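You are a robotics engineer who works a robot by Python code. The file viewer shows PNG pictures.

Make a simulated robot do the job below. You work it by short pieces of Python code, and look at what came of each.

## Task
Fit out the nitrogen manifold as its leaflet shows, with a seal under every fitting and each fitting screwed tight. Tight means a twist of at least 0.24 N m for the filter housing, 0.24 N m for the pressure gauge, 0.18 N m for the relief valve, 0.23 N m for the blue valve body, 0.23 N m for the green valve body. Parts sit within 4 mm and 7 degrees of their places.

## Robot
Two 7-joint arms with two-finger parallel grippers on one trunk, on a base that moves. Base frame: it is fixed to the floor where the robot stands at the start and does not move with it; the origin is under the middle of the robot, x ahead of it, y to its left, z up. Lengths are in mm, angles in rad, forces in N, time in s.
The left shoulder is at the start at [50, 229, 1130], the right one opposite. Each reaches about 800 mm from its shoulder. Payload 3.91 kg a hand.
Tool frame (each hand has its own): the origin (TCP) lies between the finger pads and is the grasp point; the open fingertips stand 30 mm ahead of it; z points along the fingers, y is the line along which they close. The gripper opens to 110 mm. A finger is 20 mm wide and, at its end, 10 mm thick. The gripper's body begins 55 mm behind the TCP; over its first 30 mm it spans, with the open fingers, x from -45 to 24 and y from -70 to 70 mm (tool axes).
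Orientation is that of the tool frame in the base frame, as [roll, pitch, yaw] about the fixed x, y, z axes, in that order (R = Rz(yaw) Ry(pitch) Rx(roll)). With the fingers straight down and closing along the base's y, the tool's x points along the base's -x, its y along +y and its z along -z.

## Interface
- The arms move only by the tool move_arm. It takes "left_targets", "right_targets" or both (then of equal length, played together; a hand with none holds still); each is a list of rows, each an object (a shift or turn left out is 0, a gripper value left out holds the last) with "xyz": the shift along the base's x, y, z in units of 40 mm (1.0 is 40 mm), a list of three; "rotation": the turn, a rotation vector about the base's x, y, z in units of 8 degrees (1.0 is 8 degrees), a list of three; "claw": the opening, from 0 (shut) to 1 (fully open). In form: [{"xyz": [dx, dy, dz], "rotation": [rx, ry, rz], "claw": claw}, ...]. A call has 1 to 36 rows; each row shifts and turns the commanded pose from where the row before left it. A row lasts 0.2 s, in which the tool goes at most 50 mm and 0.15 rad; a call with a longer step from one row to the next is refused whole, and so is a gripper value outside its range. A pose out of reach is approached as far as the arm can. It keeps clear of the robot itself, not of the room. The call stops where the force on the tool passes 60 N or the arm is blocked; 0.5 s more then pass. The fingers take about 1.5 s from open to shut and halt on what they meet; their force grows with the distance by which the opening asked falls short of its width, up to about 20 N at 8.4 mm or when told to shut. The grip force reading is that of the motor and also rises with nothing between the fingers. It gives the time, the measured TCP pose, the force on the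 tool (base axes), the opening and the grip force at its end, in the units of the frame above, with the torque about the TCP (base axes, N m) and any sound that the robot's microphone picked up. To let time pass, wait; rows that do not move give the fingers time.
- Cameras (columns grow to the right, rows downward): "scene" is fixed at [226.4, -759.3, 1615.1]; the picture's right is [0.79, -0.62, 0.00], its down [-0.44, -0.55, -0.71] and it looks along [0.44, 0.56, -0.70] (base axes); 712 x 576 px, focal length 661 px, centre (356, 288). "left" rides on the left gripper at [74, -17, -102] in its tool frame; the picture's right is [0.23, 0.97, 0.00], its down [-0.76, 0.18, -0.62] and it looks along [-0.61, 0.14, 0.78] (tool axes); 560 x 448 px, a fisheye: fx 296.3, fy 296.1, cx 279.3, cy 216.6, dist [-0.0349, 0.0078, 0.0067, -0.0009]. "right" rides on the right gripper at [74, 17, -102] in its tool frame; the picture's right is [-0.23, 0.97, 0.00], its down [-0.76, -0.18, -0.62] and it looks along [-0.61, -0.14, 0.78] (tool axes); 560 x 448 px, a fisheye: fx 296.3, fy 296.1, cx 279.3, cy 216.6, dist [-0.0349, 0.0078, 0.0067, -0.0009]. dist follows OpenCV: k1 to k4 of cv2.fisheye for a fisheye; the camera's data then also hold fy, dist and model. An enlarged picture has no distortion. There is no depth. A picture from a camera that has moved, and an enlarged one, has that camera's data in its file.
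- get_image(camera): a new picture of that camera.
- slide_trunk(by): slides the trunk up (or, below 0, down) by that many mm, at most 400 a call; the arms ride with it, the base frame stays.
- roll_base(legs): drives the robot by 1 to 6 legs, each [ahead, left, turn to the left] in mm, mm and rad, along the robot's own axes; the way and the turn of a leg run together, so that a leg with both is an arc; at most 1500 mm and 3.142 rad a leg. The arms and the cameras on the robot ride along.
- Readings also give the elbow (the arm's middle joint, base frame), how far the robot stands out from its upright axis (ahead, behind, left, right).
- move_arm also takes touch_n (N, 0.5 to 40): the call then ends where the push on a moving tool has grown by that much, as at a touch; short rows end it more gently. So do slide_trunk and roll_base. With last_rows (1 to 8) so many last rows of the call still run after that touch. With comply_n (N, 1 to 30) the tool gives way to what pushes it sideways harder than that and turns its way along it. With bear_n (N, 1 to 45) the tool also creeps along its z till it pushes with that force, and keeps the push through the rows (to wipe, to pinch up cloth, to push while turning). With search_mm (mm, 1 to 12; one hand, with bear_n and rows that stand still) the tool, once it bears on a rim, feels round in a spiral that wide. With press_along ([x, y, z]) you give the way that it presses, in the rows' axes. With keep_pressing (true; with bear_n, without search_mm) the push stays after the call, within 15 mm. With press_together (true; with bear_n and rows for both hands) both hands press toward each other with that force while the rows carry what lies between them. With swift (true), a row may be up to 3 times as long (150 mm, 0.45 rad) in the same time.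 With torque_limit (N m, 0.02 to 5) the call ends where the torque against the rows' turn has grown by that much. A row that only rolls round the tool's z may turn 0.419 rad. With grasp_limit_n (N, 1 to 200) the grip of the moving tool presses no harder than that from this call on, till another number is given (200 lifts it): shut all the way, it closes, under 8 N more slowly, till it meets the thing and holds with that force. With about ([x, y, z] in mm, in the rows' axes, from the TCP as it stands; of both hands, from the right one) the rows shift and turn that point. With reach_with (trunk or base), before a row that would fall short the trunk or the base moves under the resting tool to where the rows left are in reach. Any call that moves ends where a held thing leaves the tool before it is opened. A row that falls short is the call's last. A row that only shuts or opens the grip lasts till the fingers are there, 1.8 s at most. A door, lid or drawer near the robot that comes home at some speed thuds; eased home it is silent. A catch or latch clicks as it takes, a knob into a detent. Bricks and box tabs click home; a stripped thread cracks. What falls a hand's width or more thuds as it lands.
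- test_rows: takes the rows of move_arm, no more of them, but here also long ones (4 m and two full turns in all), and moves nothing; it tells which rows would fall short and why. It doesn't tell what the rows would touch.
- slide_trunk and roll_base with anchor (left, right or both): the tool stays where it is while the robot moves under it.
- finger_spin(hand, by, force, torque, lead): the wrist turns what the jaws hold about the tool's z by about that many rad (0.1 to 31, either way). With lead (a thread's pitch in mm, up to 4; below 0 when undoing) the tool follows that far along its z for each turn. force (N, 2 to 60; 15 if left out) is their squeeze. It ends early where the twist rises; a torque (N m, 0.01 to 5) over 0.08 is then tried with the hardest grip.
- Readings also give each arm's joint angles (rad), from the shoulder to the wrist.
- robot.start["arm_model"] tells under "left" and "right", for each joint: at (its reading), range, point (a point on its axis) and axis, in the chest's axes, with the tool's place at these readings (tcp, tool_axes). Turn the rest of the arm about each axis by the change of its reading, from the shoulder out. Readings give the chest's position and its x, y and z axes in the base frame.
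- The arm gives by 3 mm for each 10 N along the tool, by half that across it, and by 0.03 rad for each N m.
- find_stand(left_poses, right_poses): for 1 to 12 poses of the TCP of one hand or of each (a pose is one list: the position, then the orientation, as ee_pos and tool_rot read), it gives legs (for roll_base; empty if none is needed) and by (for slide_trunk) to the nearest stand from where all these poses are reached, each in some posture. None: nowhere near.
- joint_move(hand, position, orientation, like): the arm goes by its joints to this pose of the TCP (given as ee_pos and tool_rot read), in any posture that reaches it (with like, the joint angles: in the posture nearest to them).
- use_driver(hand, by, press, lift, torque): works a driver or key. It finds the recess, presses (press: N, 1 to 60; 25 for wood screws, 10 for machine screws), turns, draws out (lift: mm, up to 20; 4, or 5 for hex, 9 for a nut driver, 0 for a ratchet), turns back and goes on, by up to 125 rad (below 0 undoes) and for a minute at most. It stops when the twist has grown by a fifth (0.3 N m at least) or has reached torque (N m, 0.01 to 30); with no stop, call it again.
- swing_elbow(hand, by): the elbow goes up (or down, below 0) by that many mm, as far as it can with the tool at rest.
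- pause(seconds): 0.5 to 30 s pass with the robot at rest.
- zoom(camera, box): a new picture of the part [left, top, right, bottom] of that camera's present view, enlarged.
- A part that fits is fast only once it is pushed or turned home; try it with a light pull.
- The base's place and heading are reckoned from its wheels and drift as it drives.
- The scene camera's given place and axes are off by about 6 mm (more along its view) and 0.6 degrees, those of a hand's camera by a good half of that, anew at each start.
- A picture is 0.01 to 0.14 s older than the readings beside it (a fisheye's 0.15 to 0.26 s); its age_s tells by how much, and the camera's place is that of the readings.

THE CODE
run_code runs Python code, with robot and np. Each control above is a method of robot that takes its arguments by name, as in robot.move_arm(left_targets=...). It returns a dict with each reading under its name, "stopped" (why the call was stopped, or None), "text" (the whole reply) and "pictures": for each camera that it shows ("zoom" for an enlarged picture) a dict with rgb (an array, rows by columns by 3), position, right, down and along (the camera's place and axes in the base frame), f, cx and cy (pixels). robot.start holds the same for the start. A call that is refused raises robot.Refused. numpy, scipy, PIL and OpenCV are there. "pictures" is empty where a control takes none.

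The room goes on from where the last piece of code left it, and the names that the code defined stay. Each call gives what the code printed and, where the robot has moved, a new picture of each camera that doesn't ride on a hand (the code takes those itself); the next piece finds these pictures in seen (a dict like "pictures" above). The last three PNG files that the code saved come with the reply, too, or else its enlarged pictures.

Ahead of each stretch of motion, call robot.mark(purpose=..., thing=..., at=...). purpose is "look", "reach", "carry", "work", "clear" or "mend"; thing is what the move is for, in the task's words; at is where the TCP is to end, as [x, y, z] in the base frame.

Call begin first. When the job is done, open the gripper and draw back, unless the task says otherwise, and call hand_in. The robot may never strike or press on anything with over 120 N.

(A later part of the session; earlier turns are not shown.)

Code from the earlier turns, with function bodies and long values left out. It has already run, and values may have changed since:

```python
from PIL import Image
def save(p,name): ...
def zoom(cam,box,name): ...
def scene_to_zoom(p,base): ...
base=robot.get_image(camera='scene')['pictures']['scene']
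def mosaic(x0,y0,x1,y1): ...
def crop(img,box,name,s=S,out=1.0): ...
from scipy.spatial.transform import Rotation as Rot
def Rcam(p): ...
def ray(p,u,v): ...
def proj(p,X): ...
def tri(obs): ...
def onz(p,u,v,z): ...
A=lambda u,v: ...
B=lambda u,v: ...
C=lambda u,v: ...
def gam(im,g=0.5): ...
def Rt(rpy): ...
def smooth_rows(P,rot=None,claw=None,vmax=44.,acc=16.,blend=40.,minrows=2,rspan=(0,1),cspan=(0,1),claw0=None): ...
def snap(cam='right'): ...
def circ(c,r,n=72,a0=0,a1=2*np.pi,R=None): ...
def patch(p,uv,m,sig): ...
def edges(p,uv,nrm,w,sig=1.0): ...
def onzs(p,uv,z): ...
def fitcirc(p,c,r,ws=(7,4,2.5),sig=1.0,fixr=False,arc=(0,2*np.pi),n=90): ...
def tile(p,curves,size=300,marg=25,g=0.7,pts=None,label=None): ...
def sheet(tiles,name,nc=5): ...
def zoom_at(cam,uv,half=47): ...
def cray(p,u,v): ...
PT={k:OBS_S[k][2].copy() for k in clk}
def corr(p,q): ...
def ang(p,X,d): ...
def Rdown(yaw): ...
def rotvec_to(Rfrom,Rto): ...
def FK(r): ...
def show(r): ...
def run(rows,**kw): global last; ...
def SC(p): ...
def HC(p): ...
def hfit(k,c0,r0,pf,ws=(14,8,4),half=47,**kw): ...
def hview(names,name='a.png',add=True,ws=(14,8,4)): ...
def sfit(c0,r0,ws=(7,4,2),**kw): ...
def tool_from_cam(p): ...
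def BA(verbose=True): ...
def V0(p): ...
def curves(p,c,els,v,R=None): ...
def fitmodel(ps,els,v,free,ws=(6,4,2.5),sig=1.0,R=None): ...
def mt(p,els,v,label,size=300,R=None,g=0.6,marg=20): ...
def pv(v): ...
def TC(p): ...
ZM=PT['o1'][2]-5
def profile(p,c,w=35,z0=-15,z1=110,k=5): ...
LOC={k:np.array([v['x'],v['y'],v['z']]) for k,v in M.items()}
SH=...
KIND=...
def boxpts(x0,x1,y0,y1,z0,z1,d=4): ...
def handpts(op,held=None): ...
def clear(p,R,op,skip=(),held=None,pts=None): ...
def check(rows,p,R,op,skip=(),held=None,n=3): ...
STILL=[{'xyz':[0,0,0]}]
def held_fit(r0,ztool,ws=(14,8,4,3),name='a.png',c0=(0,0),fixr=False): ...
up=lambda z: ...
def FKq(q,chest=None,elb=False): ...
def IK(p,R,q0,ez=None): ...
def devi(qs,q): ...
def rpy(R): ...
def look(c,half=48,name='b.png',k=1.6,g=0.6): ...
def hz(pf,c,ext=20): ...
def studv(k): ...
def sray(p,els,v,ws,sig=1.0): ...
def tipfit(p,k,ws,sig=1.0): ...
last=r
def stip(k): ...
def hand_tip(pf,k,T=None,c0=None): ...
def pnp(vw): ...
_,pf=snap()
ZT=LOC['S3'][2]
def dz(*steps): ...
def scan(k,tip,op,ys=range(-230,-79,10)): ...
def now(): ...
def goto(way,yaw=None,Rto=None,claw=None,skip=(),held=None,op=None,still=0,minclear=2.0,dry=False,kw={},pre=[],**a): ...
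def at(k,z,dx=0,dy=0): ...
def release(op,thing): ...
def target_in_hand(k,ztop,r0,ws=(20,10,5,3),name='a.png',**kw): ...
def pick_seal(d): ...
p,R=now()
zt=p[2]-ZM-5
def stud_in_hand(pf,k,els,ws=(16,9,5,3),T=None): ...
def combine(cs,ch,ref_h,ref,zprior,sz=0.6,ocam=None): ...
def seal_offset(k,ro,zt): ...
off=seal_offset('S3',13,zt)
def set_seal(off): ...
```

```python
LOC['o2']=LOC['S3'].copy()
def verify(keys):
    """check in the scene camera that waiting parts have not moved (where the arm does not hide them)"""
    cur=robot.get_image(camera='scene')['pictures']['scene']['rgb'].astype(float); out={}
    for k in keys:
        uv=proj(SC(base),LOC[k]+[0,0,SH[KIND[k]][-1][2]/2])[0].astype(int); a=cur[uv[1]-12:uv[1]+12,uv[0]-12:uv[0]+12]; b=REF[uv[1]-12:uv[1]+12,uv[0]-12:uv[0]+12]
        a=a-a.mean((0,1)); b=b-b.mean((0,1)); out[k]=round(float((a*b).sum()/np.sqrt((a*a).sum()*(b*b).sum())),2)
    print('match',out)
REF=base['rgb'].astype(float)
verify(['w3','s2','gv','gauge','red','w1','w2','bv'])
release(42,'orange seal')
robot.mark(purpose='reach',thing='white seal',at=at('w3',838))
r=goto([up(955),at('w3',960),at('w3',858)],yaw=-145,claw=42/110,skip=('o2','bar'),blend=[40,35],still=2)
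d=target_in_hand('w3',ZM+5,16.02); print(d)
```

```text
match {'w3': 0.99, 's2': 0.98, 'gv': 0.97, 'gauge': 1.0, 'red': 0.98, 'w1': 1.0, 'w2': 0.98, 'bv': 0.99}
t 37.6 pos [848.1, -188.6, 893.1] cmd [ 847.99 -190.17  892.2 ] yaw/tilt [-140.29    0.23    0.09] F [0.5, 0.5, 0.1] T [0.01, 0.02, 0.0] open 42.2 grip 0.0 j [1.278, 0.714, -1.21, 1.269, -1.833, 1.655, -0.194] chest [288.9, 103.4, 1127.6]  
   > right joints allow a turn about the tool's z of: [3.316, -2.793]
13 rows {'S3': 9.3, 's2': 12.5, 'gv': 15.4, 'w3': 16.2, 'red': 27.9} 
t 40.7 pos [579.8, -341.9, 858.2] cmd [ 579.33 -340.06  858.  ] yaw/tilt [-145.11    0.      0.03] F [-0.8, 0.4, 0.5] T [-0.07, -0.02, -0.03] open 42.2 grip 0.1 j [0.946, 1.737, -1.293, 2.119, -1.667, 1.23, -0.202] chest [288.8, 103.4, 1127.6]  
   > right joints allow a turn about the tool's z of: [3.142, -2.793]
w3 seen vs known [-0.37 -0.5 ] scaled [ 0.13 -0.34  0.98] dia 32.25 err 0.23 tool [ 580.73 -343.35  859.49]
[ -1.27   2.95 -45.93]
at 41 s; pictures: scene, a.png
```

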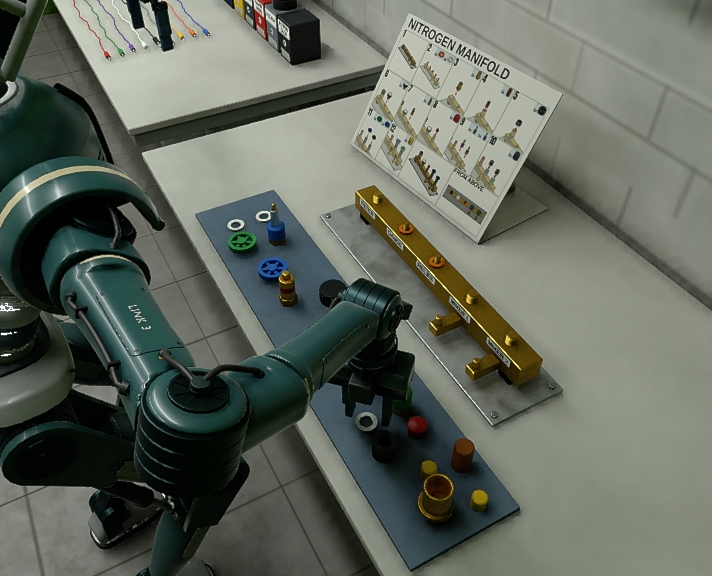

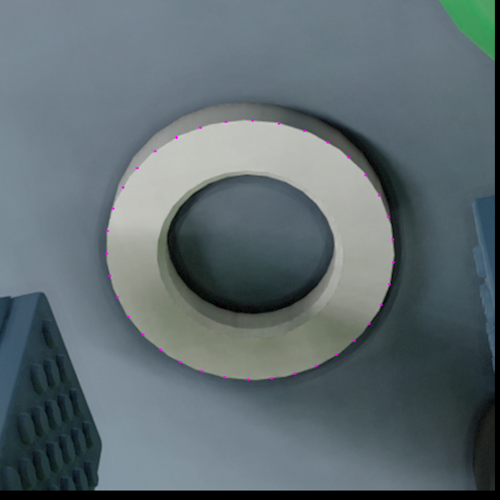

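```python
r=pick_seal(d[:2]); p,R=now(); zt=p[2]-ZM-5; print(p,held_fit(16,zt,name='b.png'))
assert 28<last['right_opening']<32.5
robot.mark(purpose='carry',thing='white seal to the MIXER 2 stud',at=at('S5',ZT+31))
r=goto([up(965),at('S5',965),at('S5',916)],yaw=-145,skip=('w3',),held=(16,zt+5),blend=[35,30],still=2)
off=seal_offset('S5',16,zt)
```

```text
t 43.4 pos [579.2, -337.3, 836.8] cmd [ 578.06 -337.11  832.02] yaw/tilt [-145.11    0.      0.03] F [0.3, -0.8, 0.7] T [-0.02, 0.03, 0.0] open 31.1 grip 20.3 j [0.913, 1.716, -1.326, 2.114, -1.71, 1.178, -0.176] chest [288.9, 103.4, 1127.6]  
   > right joints allow a turn about the tool's z of: [3.142, -2.793]
   > a touch in row 8; it went on from row 12
[ 578.27 -337.66  837.78] (array([ 0.59,  0.06, 25.2 ]), np.float64(31.949677651066445), np.float64(0.3324064894781997))
12 rows {'S5': 6.0, 's2': 12.9, 'gv': 13.3, 'bar': 23.2, 'red': 32.0} 
t 46.3 pos [817.5, -387.9, 916.5] cmd [ 818.95 -388.74  916.  ] yaw/tilt [-145.11    0.      0.03] F [-0.1, -0.1, 0.2] T [0.02, 0.01, -0.01] open 31.1 grip 20.4 j [1.255, 0.972, -1.059, 1.052, -1.848, 1.695, -0.597] chest [289.8, 103.3, 1124.3]  
   > right joints allow a turn about the tool's z of: [3.665, -2.269]
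held [ 0.64  0.02 25.2 ] 31.87 | scene [ 1.3  -0.44] 31.95 0.12 | hand [ 0.43 -1.23] 0.84 | reading [-0.06  0.41 28.35] | best [ 0.71 -0.87 28.53] [ 0.03 -0.26 -0.28  0.77  0.78 -1.28  0.3 ]
at 46 s; pictures: scene, b.png, a.png
```

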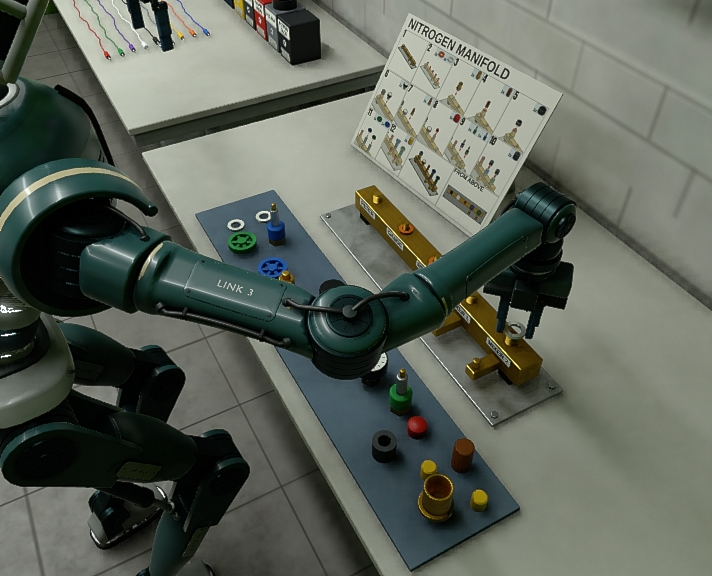

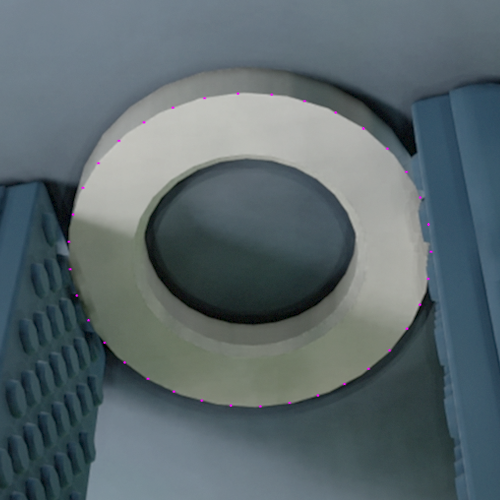

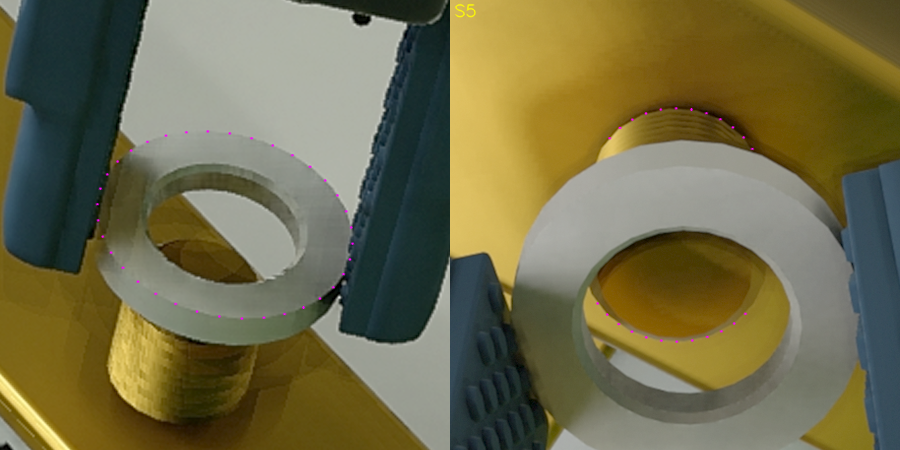

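```python
z0=now()[0][2]; r=set_seal(off); print(held_fit(16,zt,name='b.png'))
assert z0-now()[0][2]>off[2]-5-2
LOC['w3']=LOC['S5'].copy()
release(42,'white seal')
robot.mark(purpose='reach',thing='white seal',at=at('w2',838))
r=goto([up(950),at('w2',965),at('w2',858)],yaw=-150,claw=42/110,skip=('w3','bar'),blend=[40,35],still=2)
d=target_in_hand('w2',ZM+5,16.02); print(d)
```

```text
t 49.0 pos [817.7, -388.2, 892.1] cmd [ 818.23 -387.88  890.87] yaw/tilt [-145.11   -0.11    0.03] F [0.1, 0.4, 0.4] T [0.02, 0.0, 0.01] open 31.1 grip 20.0 j [1.211, 0.967, -1.066, 1.045, -1.848, 1.642, -0.597] chest [289.8, 103.3, 1124.3] STOP stopped in row 10 (right hand): the force on the tool changed by as much as was asked; the commanded pose now lies on the row's line, as far along as the tool got
   > right joints allow a turn about the tool's z of: [3.665, -2.269]
   > stopped in row 10 (right hand): the force on the tool changed by as much as was asked; the commanded pose now lies on the row's line, as far along as the tool got
went down 24.128194848189423 of 23.533724351327464
(array([ 0.62, -0.01, 25.2 ]), np.float64(31.927716679018946), np.float64(0.43310239479904156))
t 49.5 pos [817.6, -388.3, 892.0] cmd [ 818.23 -387.88  890.87] yaw/tilt [-145.11   -0.11    0.03] F [0.1, -0.2, 0.0] T [0.0, 0.0, -0.01] open 42.1 grip 0.2 j [1.211, 0.967, -1.066, 1.045, -1.848, 1.642, -0.597] chest [289.9, 103.3, 1124.3]  
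   > right joints allow a turn about the tool's z of: [3.665, -2.269]
19 rows {'S5': 10.7, 'w2': 16.2, 'w1': 24.4, 'bv': 30.6, 'O2': 30.8} 
t 53.8 pos [718.3, 157.9, 857.7] cmd [718.14 155.95 858.  ] yaw/tilt [-149.98   -0.06    0.26] F [0.8, -0.1, -0.1] T [-0.02, -0.02, 0.02] open 42.1 grip 0.0 j [1.349, 0.08, -1.529, 1.468, -1.794, 1.573, 0.857] chest [289.5, 103.1, 1119.2]  
   > right joints allow a turn about the tool's z of: [2.443, -3.84]
w2 seen vs known [-0.09 -0.51] scaled [ 0.28 -0.4   0.72] dia 32.2 err 0.2 tool [718.16 156.88 858.26]
[  0.26  -1.33 -44.96]
at 54 s; pictures: scene, b.png, a.png
```

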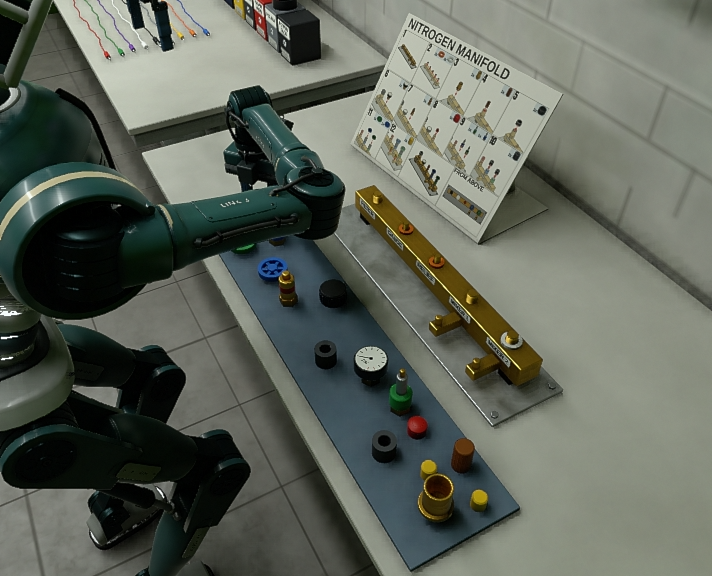

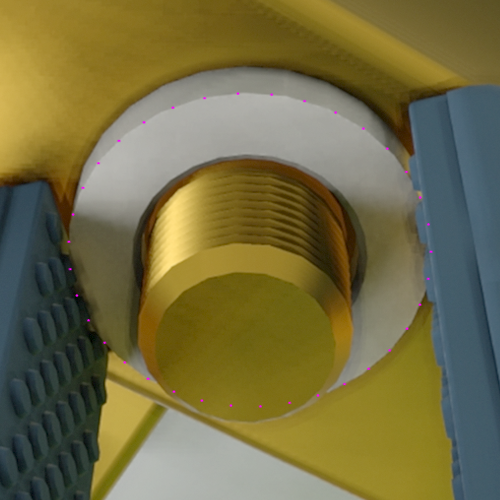

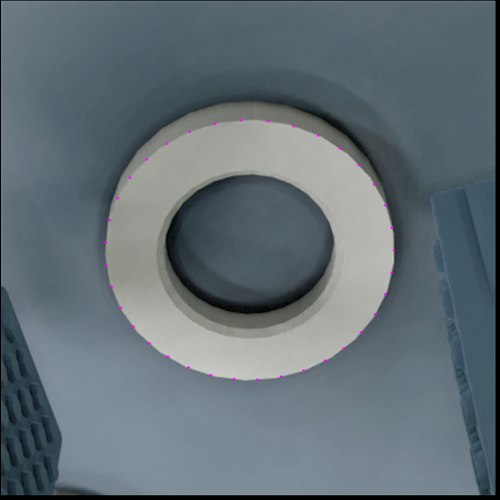

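```python
r=pick_seal(d[:2]); p,R=now(); zt=p[2]-ZM-5; print(p,held_fit(16,zt,name='b.png'))
assert 28<last['right_opening']<32.5
robot.mark(purpose='carry',thing='white seal to the FILTER stud',at=at('S1',ZT+31))
r=goto([up(950),at('S1',955),at('S1',916)],yaw=-145,skip=('w2',),held=(16,zt+5),blend=[50,25],still=2)
off=seal_offset('S1',16,zt)
```

```text
t 56.8 pos [717.5, 155.5, 838.6] cmd [718.4  154.61 833.03] yaw/tilt [-149.98   -0.06    0.15] F [-0.3, 0.3, -0.4] T [0.03, 0.01, -0.02] open 28.8 grip 19.6 j [1.319, 0.084, -1.553, 1.457, -1.82, 1.541, 0.85] chest [289.5, 103.1, 1119.2]  
   > right joints allow a turn about the tool's z of: [2.443, -3.84]
   > a touch in row 9; it went on from row 12
[717.89 155.26 837.91] (array([ 0.45, -0.05, 25.33]), np.float64(31.966335328351494), np.float64(0.2713848158645159))
11 rows {'S1': 5.9, 'w1': 20.3, 'bar': 23.1, 'bv': 23.5, 'gw': 52.1} 
t 59.5 pos [884.2, 7.4, 915.4] cmd [882.34   7.   916.  ] yaw/tilt [-144.88   -0.11   -0.38] F [-0.4, 1.1, -0.5] T [0.01, 0.0, 0.01] open 28.9 grip 20.3 j [1.477, 0.213, -1.445, 0.932, -1.703, 1.6, 0.098] chest [289.3, 102.2, 1126.8]  
   > right joints allow a turn about the tool's z of: [2.967, -2.967]
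held [ 0.49 -0.03 25.33] 31.92 | scene [2.86 0.07] 31.92 0.25 | hand [ 2.2  -0.64] 0.71 | reading [ 2.01  0.16 27.82] | best [ 2.42 -0.46 28.02] [-0.02 -0.09 -0.09  0.32  0.41 -0.63  0.34]
at 60 s; pictures: scene, b.png, a.png
```

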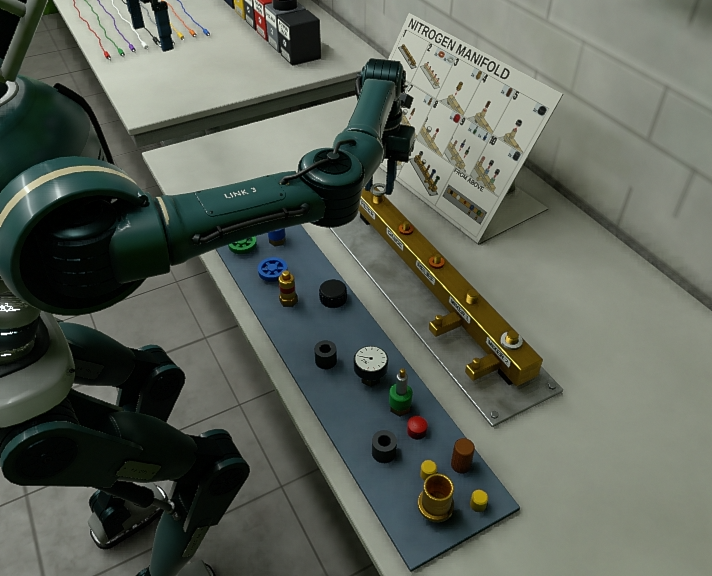

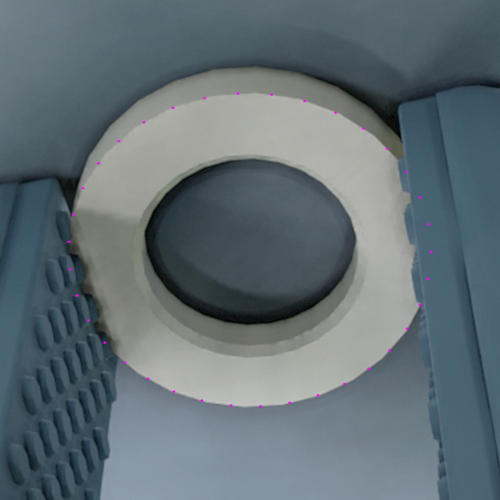

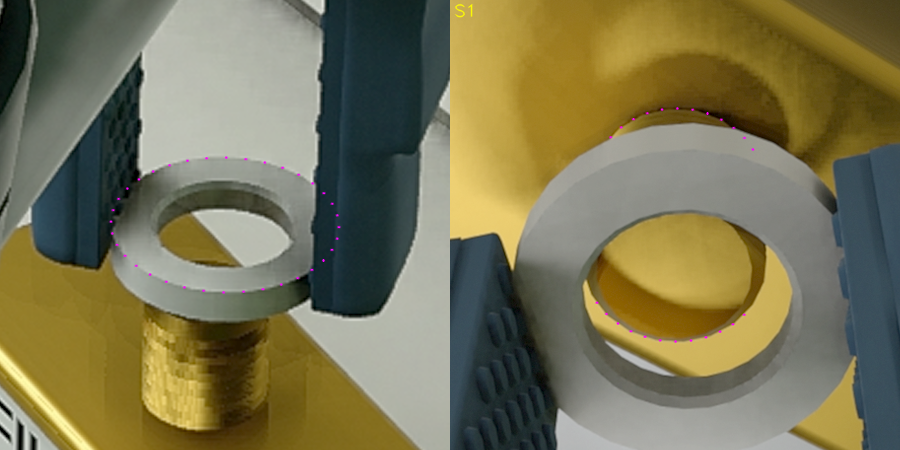

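```python
z0=now()[0][2]; r=set_seal(off); print(held_fit(16,zt,name='b.png'))
assert z0-now()[0][2]>off[2]-5-2
LOC['w2']=LOC['S1'].copy()
release(42,'white seal')
robot.mark(purpose='reach',thing='last white seal',at=at('w1',838))
r=goto([up(955),at('w1',960),at('w1',858)],yaw=-148,claw=42/110,skip=('w2','bar'),blend=[40,35],still=2)
d=target_in_hand('w1',ZM+5,16.02); print(d)
```

```text
t 61.7 pos [880.3, 8.1, 892.2] cmd [879.75   7.59 891.38] yaw/tilt [-144.93    0.4     0.09] F [0.1, -0.3, 0.5] T [-0.06, 0.01, 0.02] open 28.9 grip 19.8 j [1.436, 0.229, -1.461, 0.965, -1.726, 1.553, 0.117] chest [289.2, 102.2, 1126.8]  
   > right joints allow a turn about the tool's z of: [2.967, -2.967]
went down 23.56018683353591 of 23.02416273307597
(array([ 0.46, -0.07, 25.33]), np.float64(31.998839014749223), np.float64(0.3726043196317772))
t 62.3 pos [880.5, 6.1, 891.9] cmd [879.75   7.59 891.38] yaw/tilt [-145.05    0.4     0.21] F [0.9, -1.7, 3.1] T [-0.03, 0.04, 0.03] open 41.4 grip 0.1 j [1.438, 0.229, -1.461, 0.965, -1.726, 1.553, 0.115] chest [289.2, 102.1, 1126.8]  
   > right joints allow a turn about the tool's z of: [2.967, -2.967]
12 rows {'S1': 11.4, 'w1': 16.2, 'gw': 16.8, 'bv': 25.4, 'o1': 57.6} 
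t 65.4 pos [659.7, 167.4, 857.8] cmd [660.94 166.23 858.  ] yaw/tilt [-148.2    -0.17    0.15] F [1.1, -0.7, 0.6] T [0.02, -0.04, 0.01] open 42.1 grip 0.0 j [1.34, 0.077, -1.58, 1.644, -1.801, 1.564, 1.011] chest [289.3, 102.2, 1126.8]  
   > right joints allow a turn about the tool's z of: [2.094, -4.014]
w1 seen vs known [-1.18  0.01] scaled [-0.88  0.12  0.6 ] dia 32.17 err 0.21 tool [660.35 167.53 858.3 ]
[ -0.28  -1.19 -45.13]
at 65 s; pictures: scene, b.png, a.png
```

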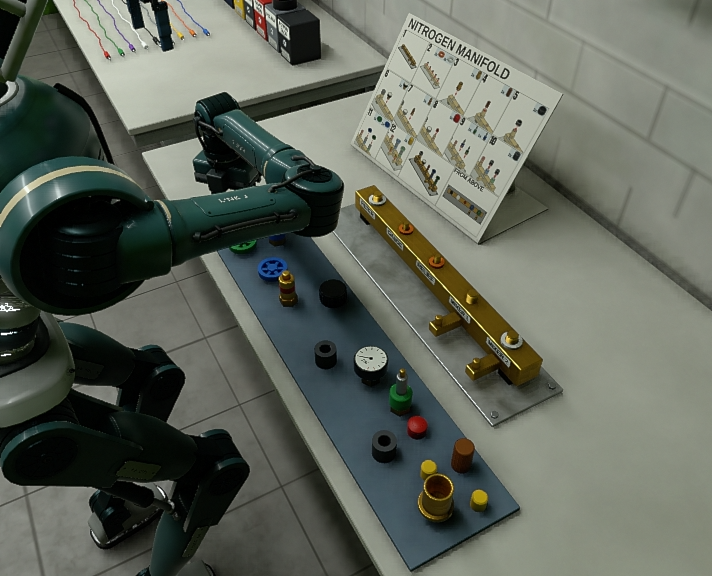

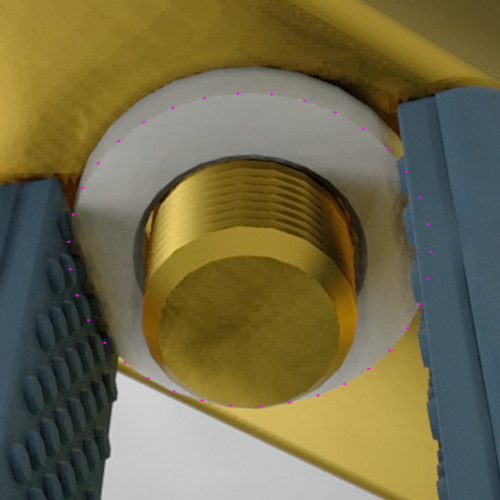

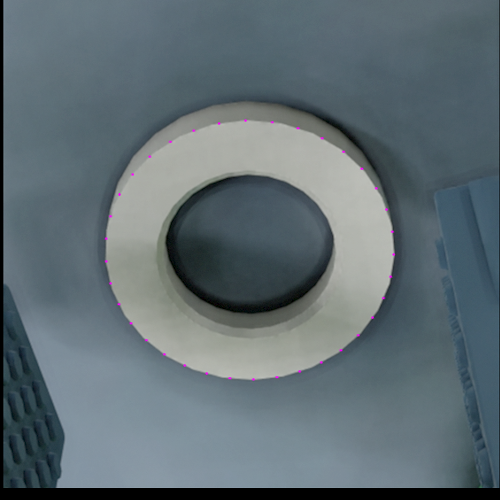

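```python
r=pick_seal(d[:2]); p,R=now(); zt=p[2]-ZM-5; print(p,held_fit(16,zt,name='b.png'))
assert 28<last['right_opening']<32.5
robot.mark(purpose='carry',thing='white seal to the MIXER 1 stud',at=at('S4',ZT+31))
r=goto([up(970),at('S4',955),at('S4',916)],yaw=-142,skip=('w1',),held=(16,zt+5),blend=[45,25],still=2)
off=seal_offset('S4',16,zt)
```

```text
t 68.1 pos [659.8, 168.7, 838.1] cmd [660.66 165.04 832.84] yaw/tilt [-148.09   -0.06    0.15] F [0.6, -0.3, 0.5] T [-0.02, 0.0, -0.01] open 30.5 grip 19.7 j [1.309, 0.075, -1.609, 1.634, -1.833, 1.532, 1.007] chest [289.3, 102.2, 1126.8]  
   > right joints allow a turn about the tool's z of: [2.269, -4.014]
   > a touch in row 7; it went on from row 12
[659.56 167.77 838.01] (array([ 0.75, -0.05, 25.43]), np.float64(31.935495935125456), np.float64(0.2929136234162042))
17 rows {'S4': 5.8, 'gw': 18.7, 'bv': 21.3, 'bar': 23.0, 'O1': 43.4} 
t 72.0 pos [832.0, -292.0, 916.8] cmd [ 834.71 -289.81  916.  ] yaw/tilt [-141.9     0.11   -0.21] F [0.2, -0.1, -0.2] T [0.0, 0.03, -0.01] open 30.5 grip 20.2 j [1.401, 0.909, -1.354, 1.218, -1.693, 1.613, -0.375] chest [289.3, 102.2, 1126.8]  
   > right joints allow a turn about the tool's z of: [3.316, -2.618]
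held [ 0.79 -0.01 25.43] 31.89 | scene [ 0.26 -2.31] 32.08 0.18 | hand [-1.89 -3.02] 0.86 | reading [-1.52 -2.32 28.05] | best [-0.99 -3.03 28.68] [-0.73  0.7   0.94 -0.83  0.53 -0.71  1.05]
at 72 s; pictures: scene, b.png, a.png
```

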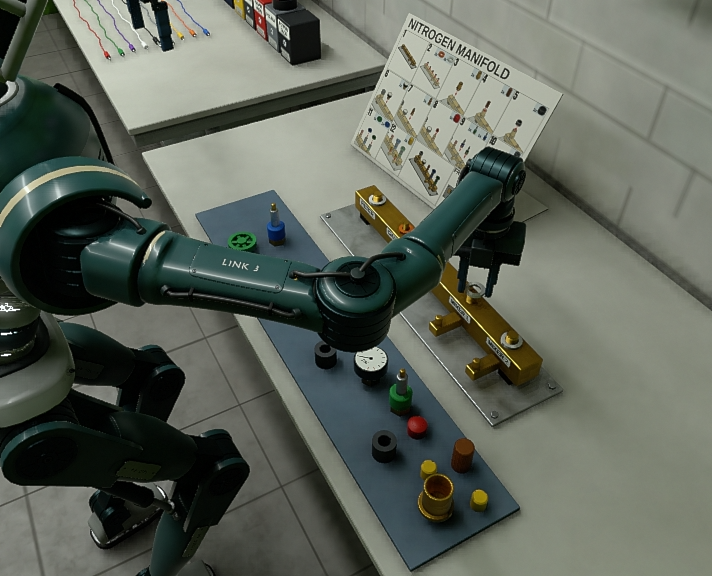

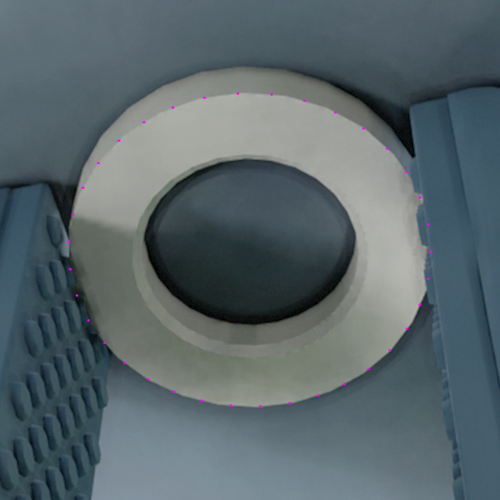

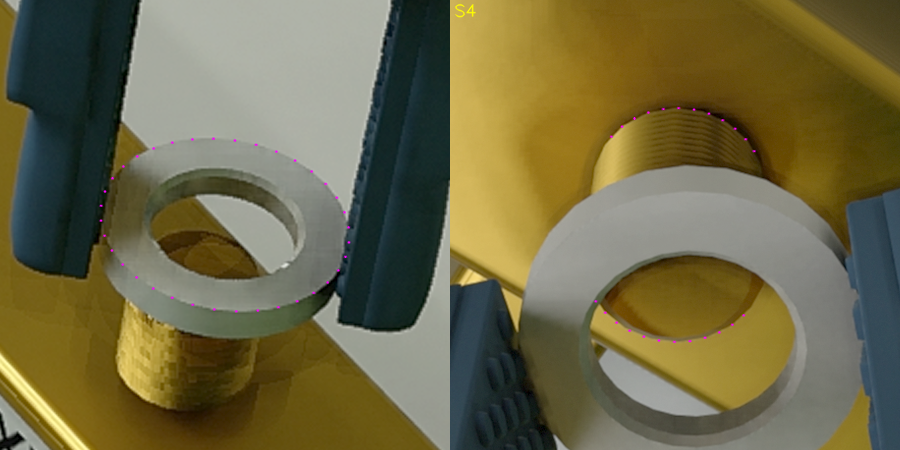

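```python
z0=now()[0][2]; r=set_seal(off); print(held_fit(16,zt,name='b.png'))
assert z0-now()[0][2]>off[2]-5-2
LOC['w1']=LOC['S4'].copy()
verify(['hous','el','y1','y2','s2','red']); scan('hous',26,52)
release(44,'white seal')
robot.mark(purpose='reach',thing='filter housing',at=at('hous',ZM+56))
r=goto([up(960),at('hous',965),at('hous',ZM+63+30+6)],yaw=-160,claw=52/110,skip=('w1','bar'),blend=[40,40],still=2,cspan=(0.2,1))
_,pf=snap(); Image.fromarray(gam(hz(pf,LOC['hous']+[0,0,45],50)['rgb'],0.7)).save('a.png')
```

```text
t 73.7 pos [834.3, -286.6, 908.6] cmd [ 835.64 -286.64  890.72] yaw/tilt [-141.9     0.23    0.15] F [0.7, -0.4, -0.8] T [0.03, 0.02, 0.02] open 30.4 grip 19.8 j [1.388, 0.904, -1.356, 1.227, -1.703, 1.593, -0.361] chest [289.2, 102.2, 1126.8] STOP stopped in row 6 (right hand): the force on the tool changed by as much as was asked; the commanded pose now lies on the row's line, as far along as the tool got
   > right joints allow a turn about the tool's z of: [3.316, -2.618]
   > stopped in row 6 (right hand): the force on the tool changed by as much as was asked; the commanded pose now lies on the row's line, as far along as the tool got
went down 7.227769523277402 of 23.678174057433353
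(array([-1.68, -0.57, 25.43]), np.float64(30.978748685403442), np.float64(0.5115983169344622))
Traceback (most recent call last):
  File "code50", line 3, in <module>
    assert z0-now()[0][2]>off[2]-5-2
           ^^^^^^^^^^^^^^^^^^^^^^^^^
AssertionError
at 74 s; pictures: scene, b.png
```

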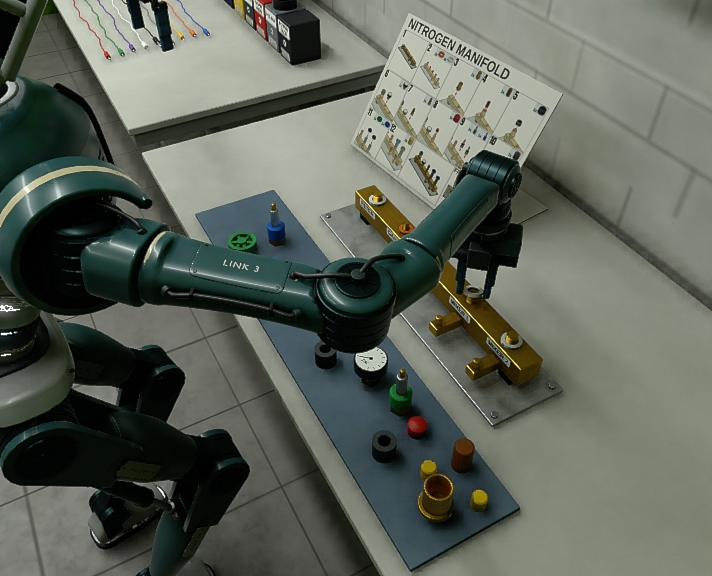

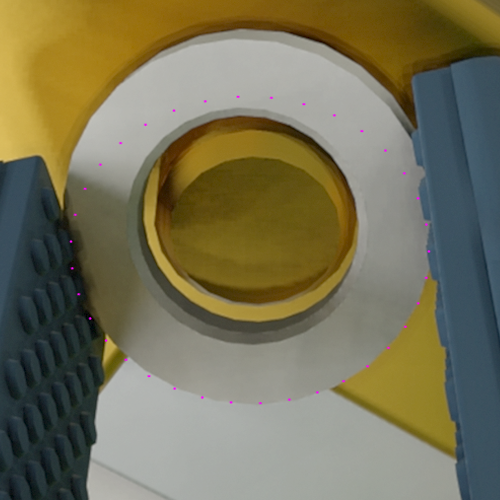

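```python
robot.mark(purpose='mend',thing='white seal tilted on the MIXER 1 stud',at=at('S4',ZT+31))
r=robot.pause(seconds=0.5); last=r; show(r)
_,pf=snap(); t,R=tool_from_cam(pf); print(t,now()[0],LOC['S4'])
ph=hz(pf,t+R@np.array([0,0,27.]),26); zs=look(LOC['S4']+[0,0,18],name='b.png')
best=None
for tl in (12,16,20,24,28,32):
    Rs=Rot.from_rotvec(R[:,1]*np.radians(tl)).as_matrix(); 
    if (Rs[:,2]@R[:,0])<0: Rs=Rs.T
    c=t+R@np.array([0.8,0,27.9]); v=dict(x=c[0],y=c[1],z=c[2])
    els=[('f',16,2.5),('f',10.2,2.5)]
    v=fitmodel([ph],els,v,['x','y','z'],ws=(16,8,4),sig=1.5,R=Rs); print(tl,pv(v))
    if best is None or v['err']<best[0]['err']: best=(v,Rs,tl)
v,Rs,tl=best; ch=np.array([v['x'],v['y'],v['z']]); print('in tool',R.T@(ch-t))
v2=fitmodel([zs],els,v,['x','y'],ws=(8,5,3),R=Rs); cs=np.array([v2['x'],v2['y'],v2['z']])
T=[mt(ph,els,v,'hand',size=450,R=Rs),mt(zs,els,v2,'scene',size=450,R=Rs)]
sh,e3=stud_in_hand(pf,'S4',[('f','rt','h')],T=T); sh[2]=PT['S4'][2]
c,res=combine(cs,ch,sh,PT['S4'],now()[0]-t,ocam=HC(pf)['position']); print(tl,'scene',cs-LOC['S4'],v2['err'],'hand',ch-sh,e3,'best',c-LOC['S4'],res)
sheet(T,'a.png',3)
```

```text
t 74.2 pos [834.5, -286.5, 908.5] cmd [ 835.64 -286.64  890.72] yaw/tilt [-141.9     0.23    0.15] F [-0.5, 0.2, 0.7] T [-0.01, -0.01, 0.0] open 30.4 grip 20.1 j [1.388, 0.904, -1.356, 1.227, -1.703, 1.593, -0.361] chest [289.3, 102.2, 1126.8]  
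[ 834.65 -289.    908.74] [ 834.67 -287.93  908.74] [ 834.71 -289.81  862.57]
12 {'x': 835.15, 'y': -288.5, 'z': 881.23, 'err': 0.78}
16 {'x': 833.91, 'y': -289.28, 'z': 878.97, 'err': 1.02}
20 {'x': 835.9, 'y': -288.43, 'z': 881.46, 'err': 1.81}
24 {'x': 835.4, 'y': -288.75, 'z': 880.52, 'err': 1.5}
28 {'x': 835.01, 'y': -288.95, 'z': 879.87, 'err': 1.62}
32 {'x': 834.66, 'y': -288.89, 'z': 879.33, 'err': 1.9}
in tool [ 0.61 -0.13 27.51]
12 scene [ 1.28  1.9  18.66] 1.1332530975594064 hand [1.28 1.12 1.46] 0.6284370154096414 best [ 1.17  1.6  18.89] [ 0.39 -0.78 -0.79  1.41  0.72 -0.78  0.39]
at 74 s; pictures: scene, b.png, a.png
```

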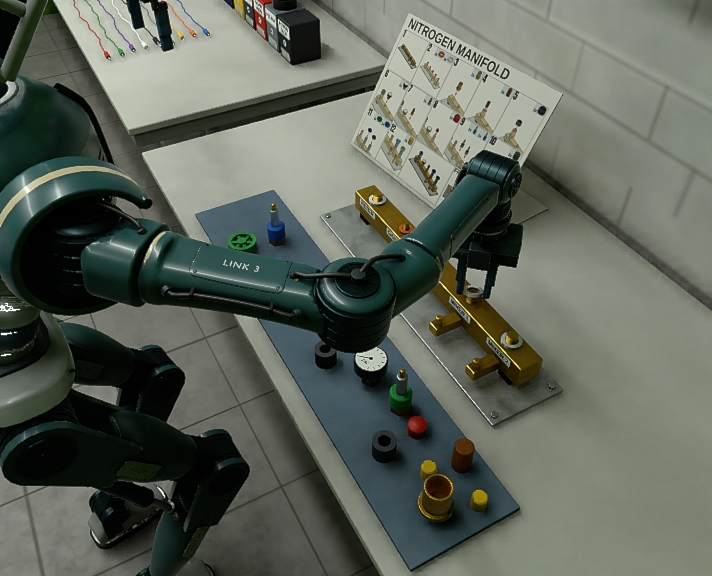

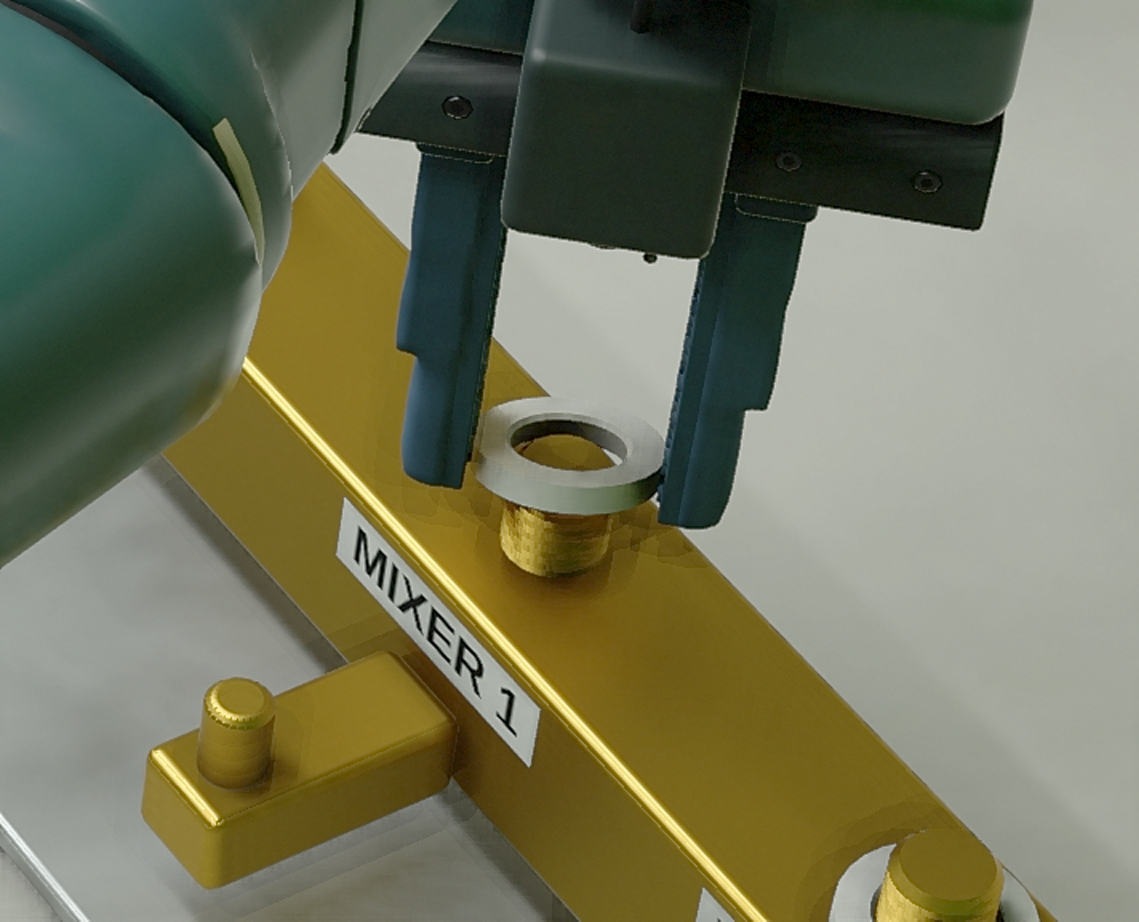

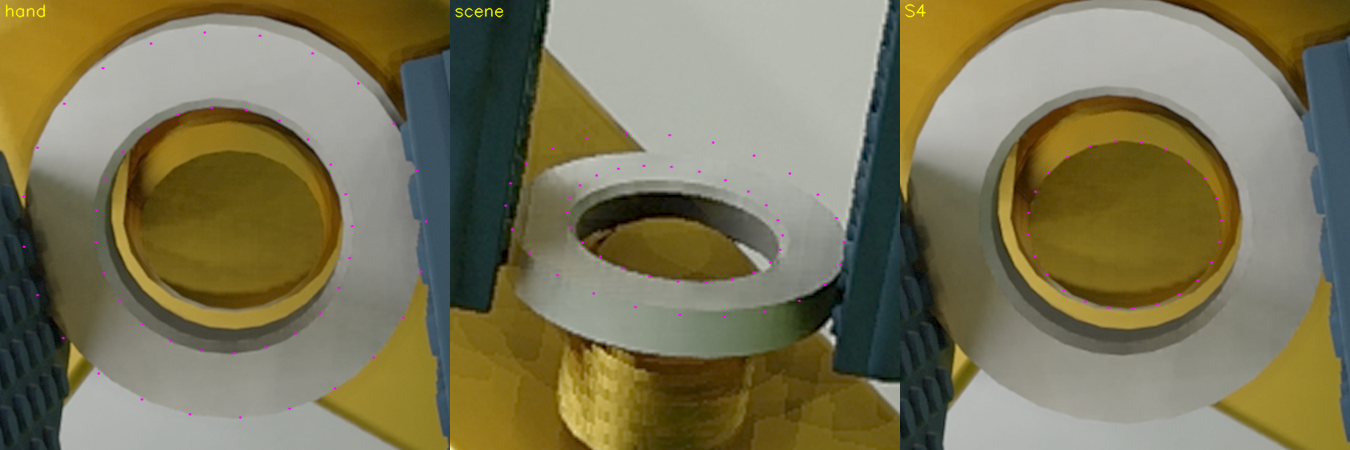

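```python
z0=now()[0][2]
rows=[{'xyz':[-1.1/40,-1.1/40,0]}]+dz(-1,-1.5,-1.5,-2,-2)+STILL
r=run(rows,touch_n=4.0); print(z0-now()[0][2]); print(held_fit(16,zt,name='a.png')); zs=look(LOC['S4']+[0,0,12],name='b.png')
```

```text
t 76.2 pos [833.9, -289.2, 902.8] cmd [ 834.54 -287.74  882.72] yaw/tilt [-141.9     0.23    0.15] F [-0.1, -0.6, 0.1] T [0.0, -0.04, 0.0] open 30.4 grip 19.9 j [1.375, 0.908, -1.358, 1.229, -1.705, 1.58, -0.363] chest [289.2, 102.2, 1126.8] STOP stopped in row 7 (right hand): the force on the tool changed by as much as was asked; the commanded pose now lies on the row's line, as far along as the tool got
   > right joints allow a turn about the tool's z of: [3.316, -2.618]
   > stopped in row 7 (right hand): the force on the tool changed by as much as was asked; the commanded pose now lies on the row's line, as far along as the tool got
6.032992526495832
(array([-1.07, -1.07, 25.43]), np.float64(32.38215444647108), np.float64(0.3814410284585409))
at 76 s; pictures: scene, a.png, b.png
```

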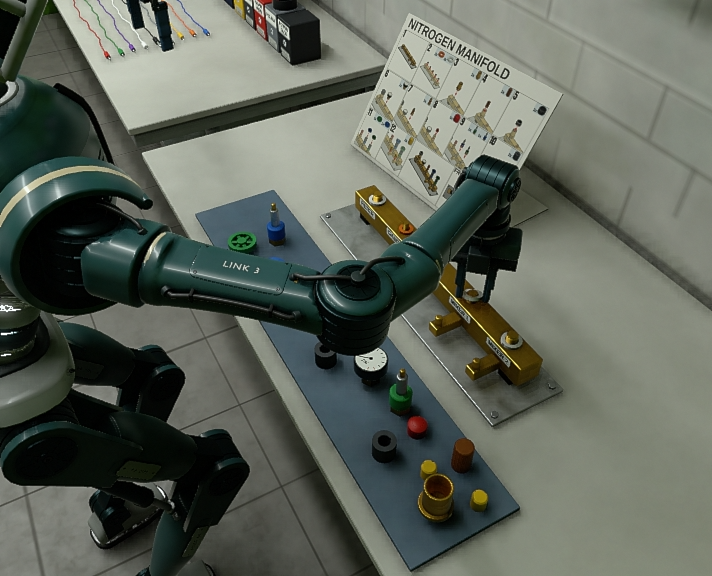

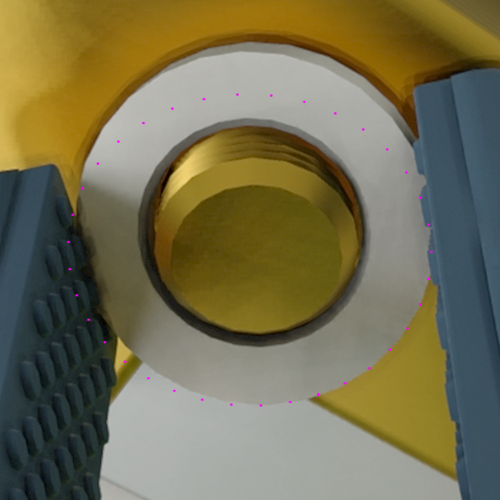

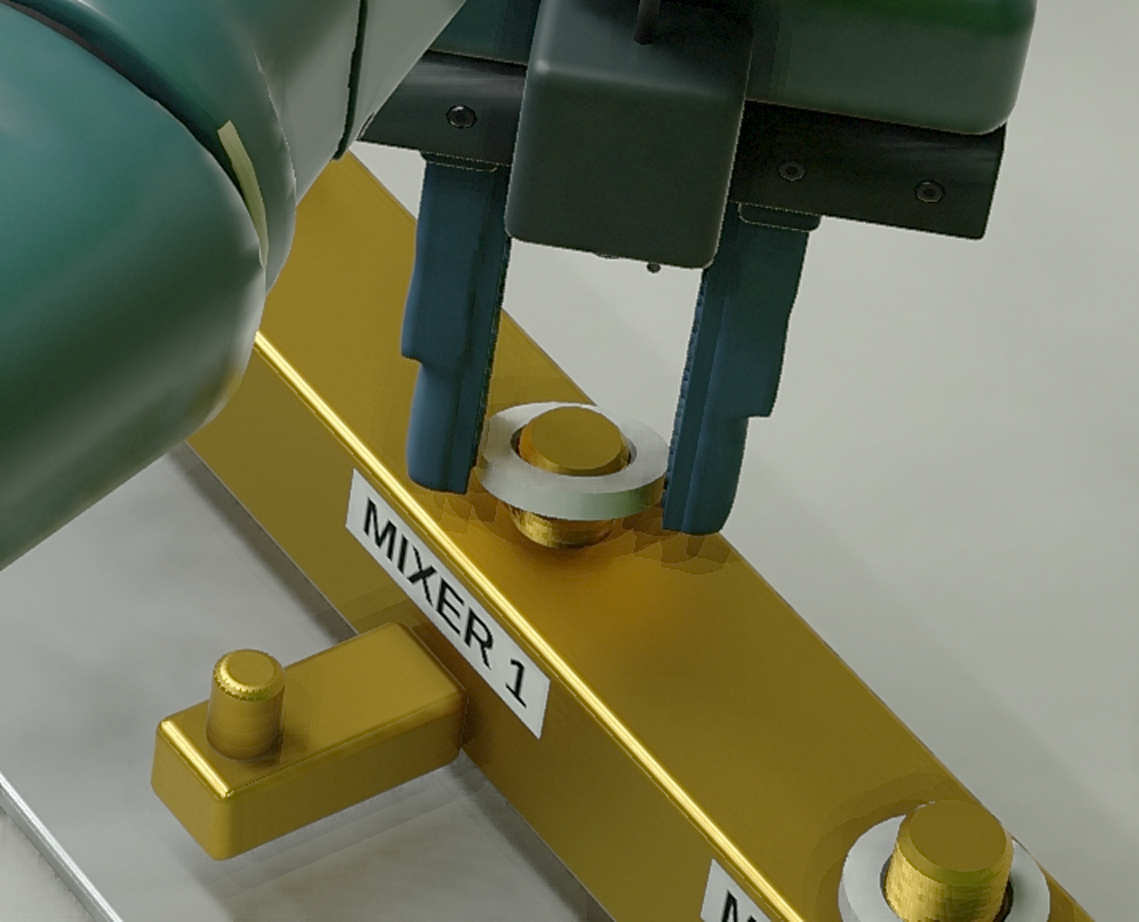

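```python
z0=now()[0][2]; xt=now()[1][:,0]
rows=[{'xyz':(-xt*0.8/40).tolist()},{'xyz':(-xt*0.6/40+[0,0,-0.7/40]).tolist()}]+dz(-1,-1.3,-1.5,-1.5)+STILL
r=run(rows,touch_n=12.0); print(z0-now()[0][2]); print(held_fit(16,zt,name='a.png')); zs=look(LOC['S4']+[0,0,12],name='b.png')
```

```text
t 78.0 pos [833.7, -288.8, 896.8] cmd [ 833.43 -288.6   876.72] yaw/tilt [-141.9     0.34    0.15] F [0.6, 0.3, 1.2] T [0.06, -0.08, 0.01] open 30.5 grip 19.7 j [1.365, 0.908, -1.36, 1.227, -1.707, 1.567, -0.365] chest [289.2, 102.3, 1126.8]  
   > right joints allow a turn about the tool's z of: [3.316, -2.618]
6.15935786345608
(array([-2.29, -0.42, 25.43]), np.float64(29.776021167122863), np.float64(0.5229414076814534))
at 78 s; pictures: scene, a.png, b.png
```

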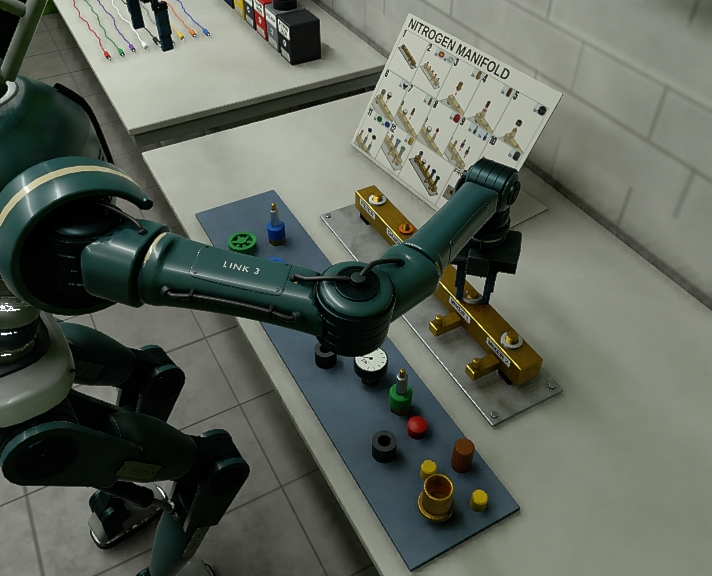

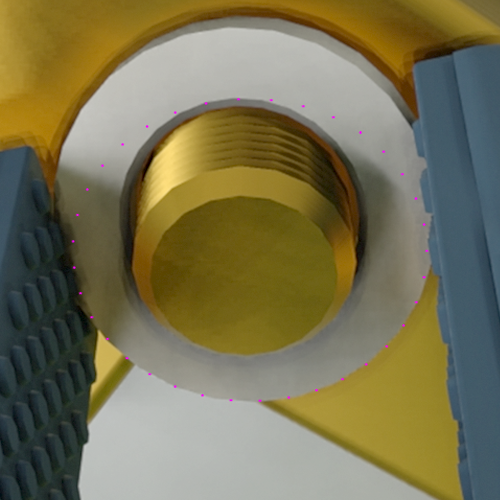

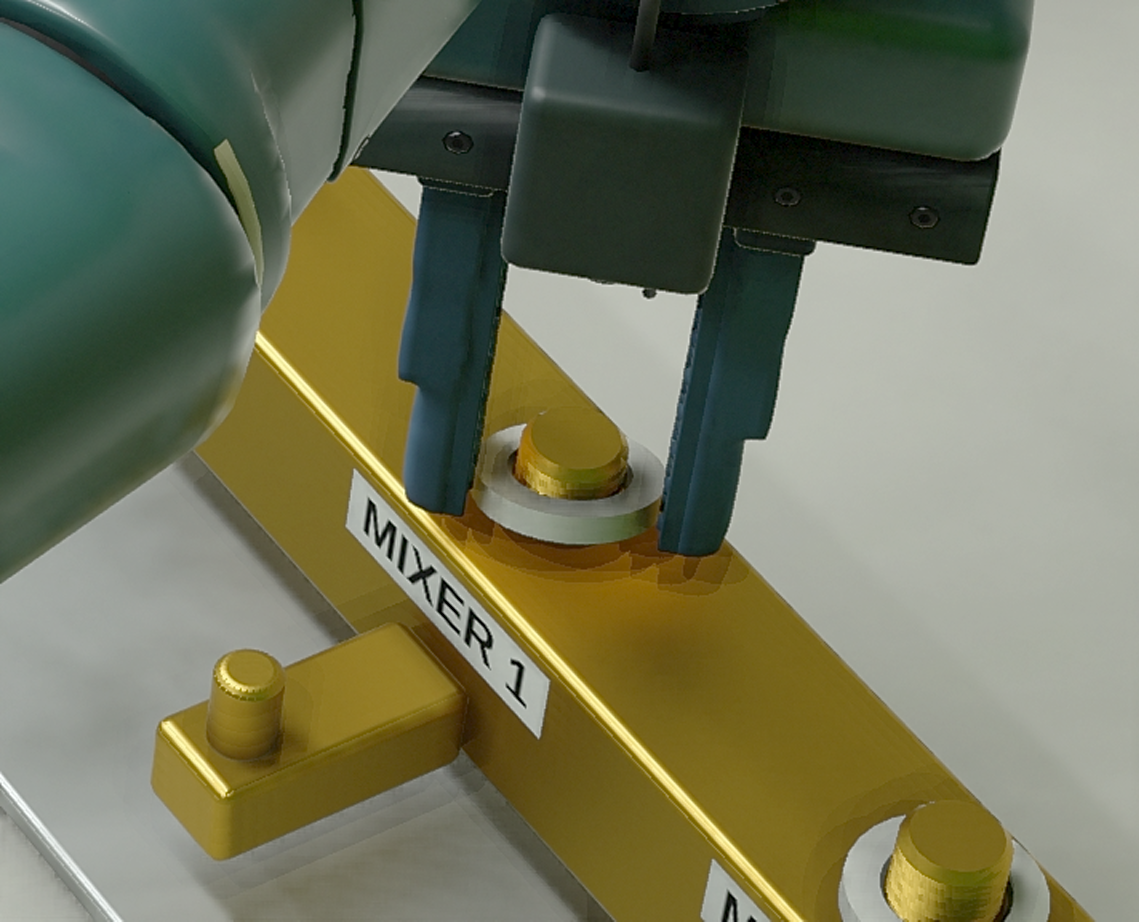

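```python
r=run(dz(-1.3,-1.2,-1,-0.7,-0.6)+STILL,touch_n=8.0); print(now()[0]); print(held_fit(16,zt,name='a.png')); zs=look(LOC['S4']+[0,0,12],name='b.png')
```

```text
t 79.4 pos [832.3, -289.3, 891.3] cmd [ 833.43 -288.6   871.92] yaw/tilt [-141.9     0.34    0.15] F [0.8, 0.0, 2.0] T [0.02, -0.03, 0.02] open 30.6 grip 19.8 j [1.356, 0.908, -1.361, 1.225, -1.709, 1.559, -0.365] chest [289.1, 102.3, 1126.8]  
   > right joints allow a turn about the tool's z of: [3.316, -2.618]
[ 832.78 -289.84  892.07]
(array([ 0.72, -0.11, 25.43]), np.float64(32.630296968005034), np.float64(0.9031980323654087))
at 79 s; pictures: scene, a.png, b.png
```

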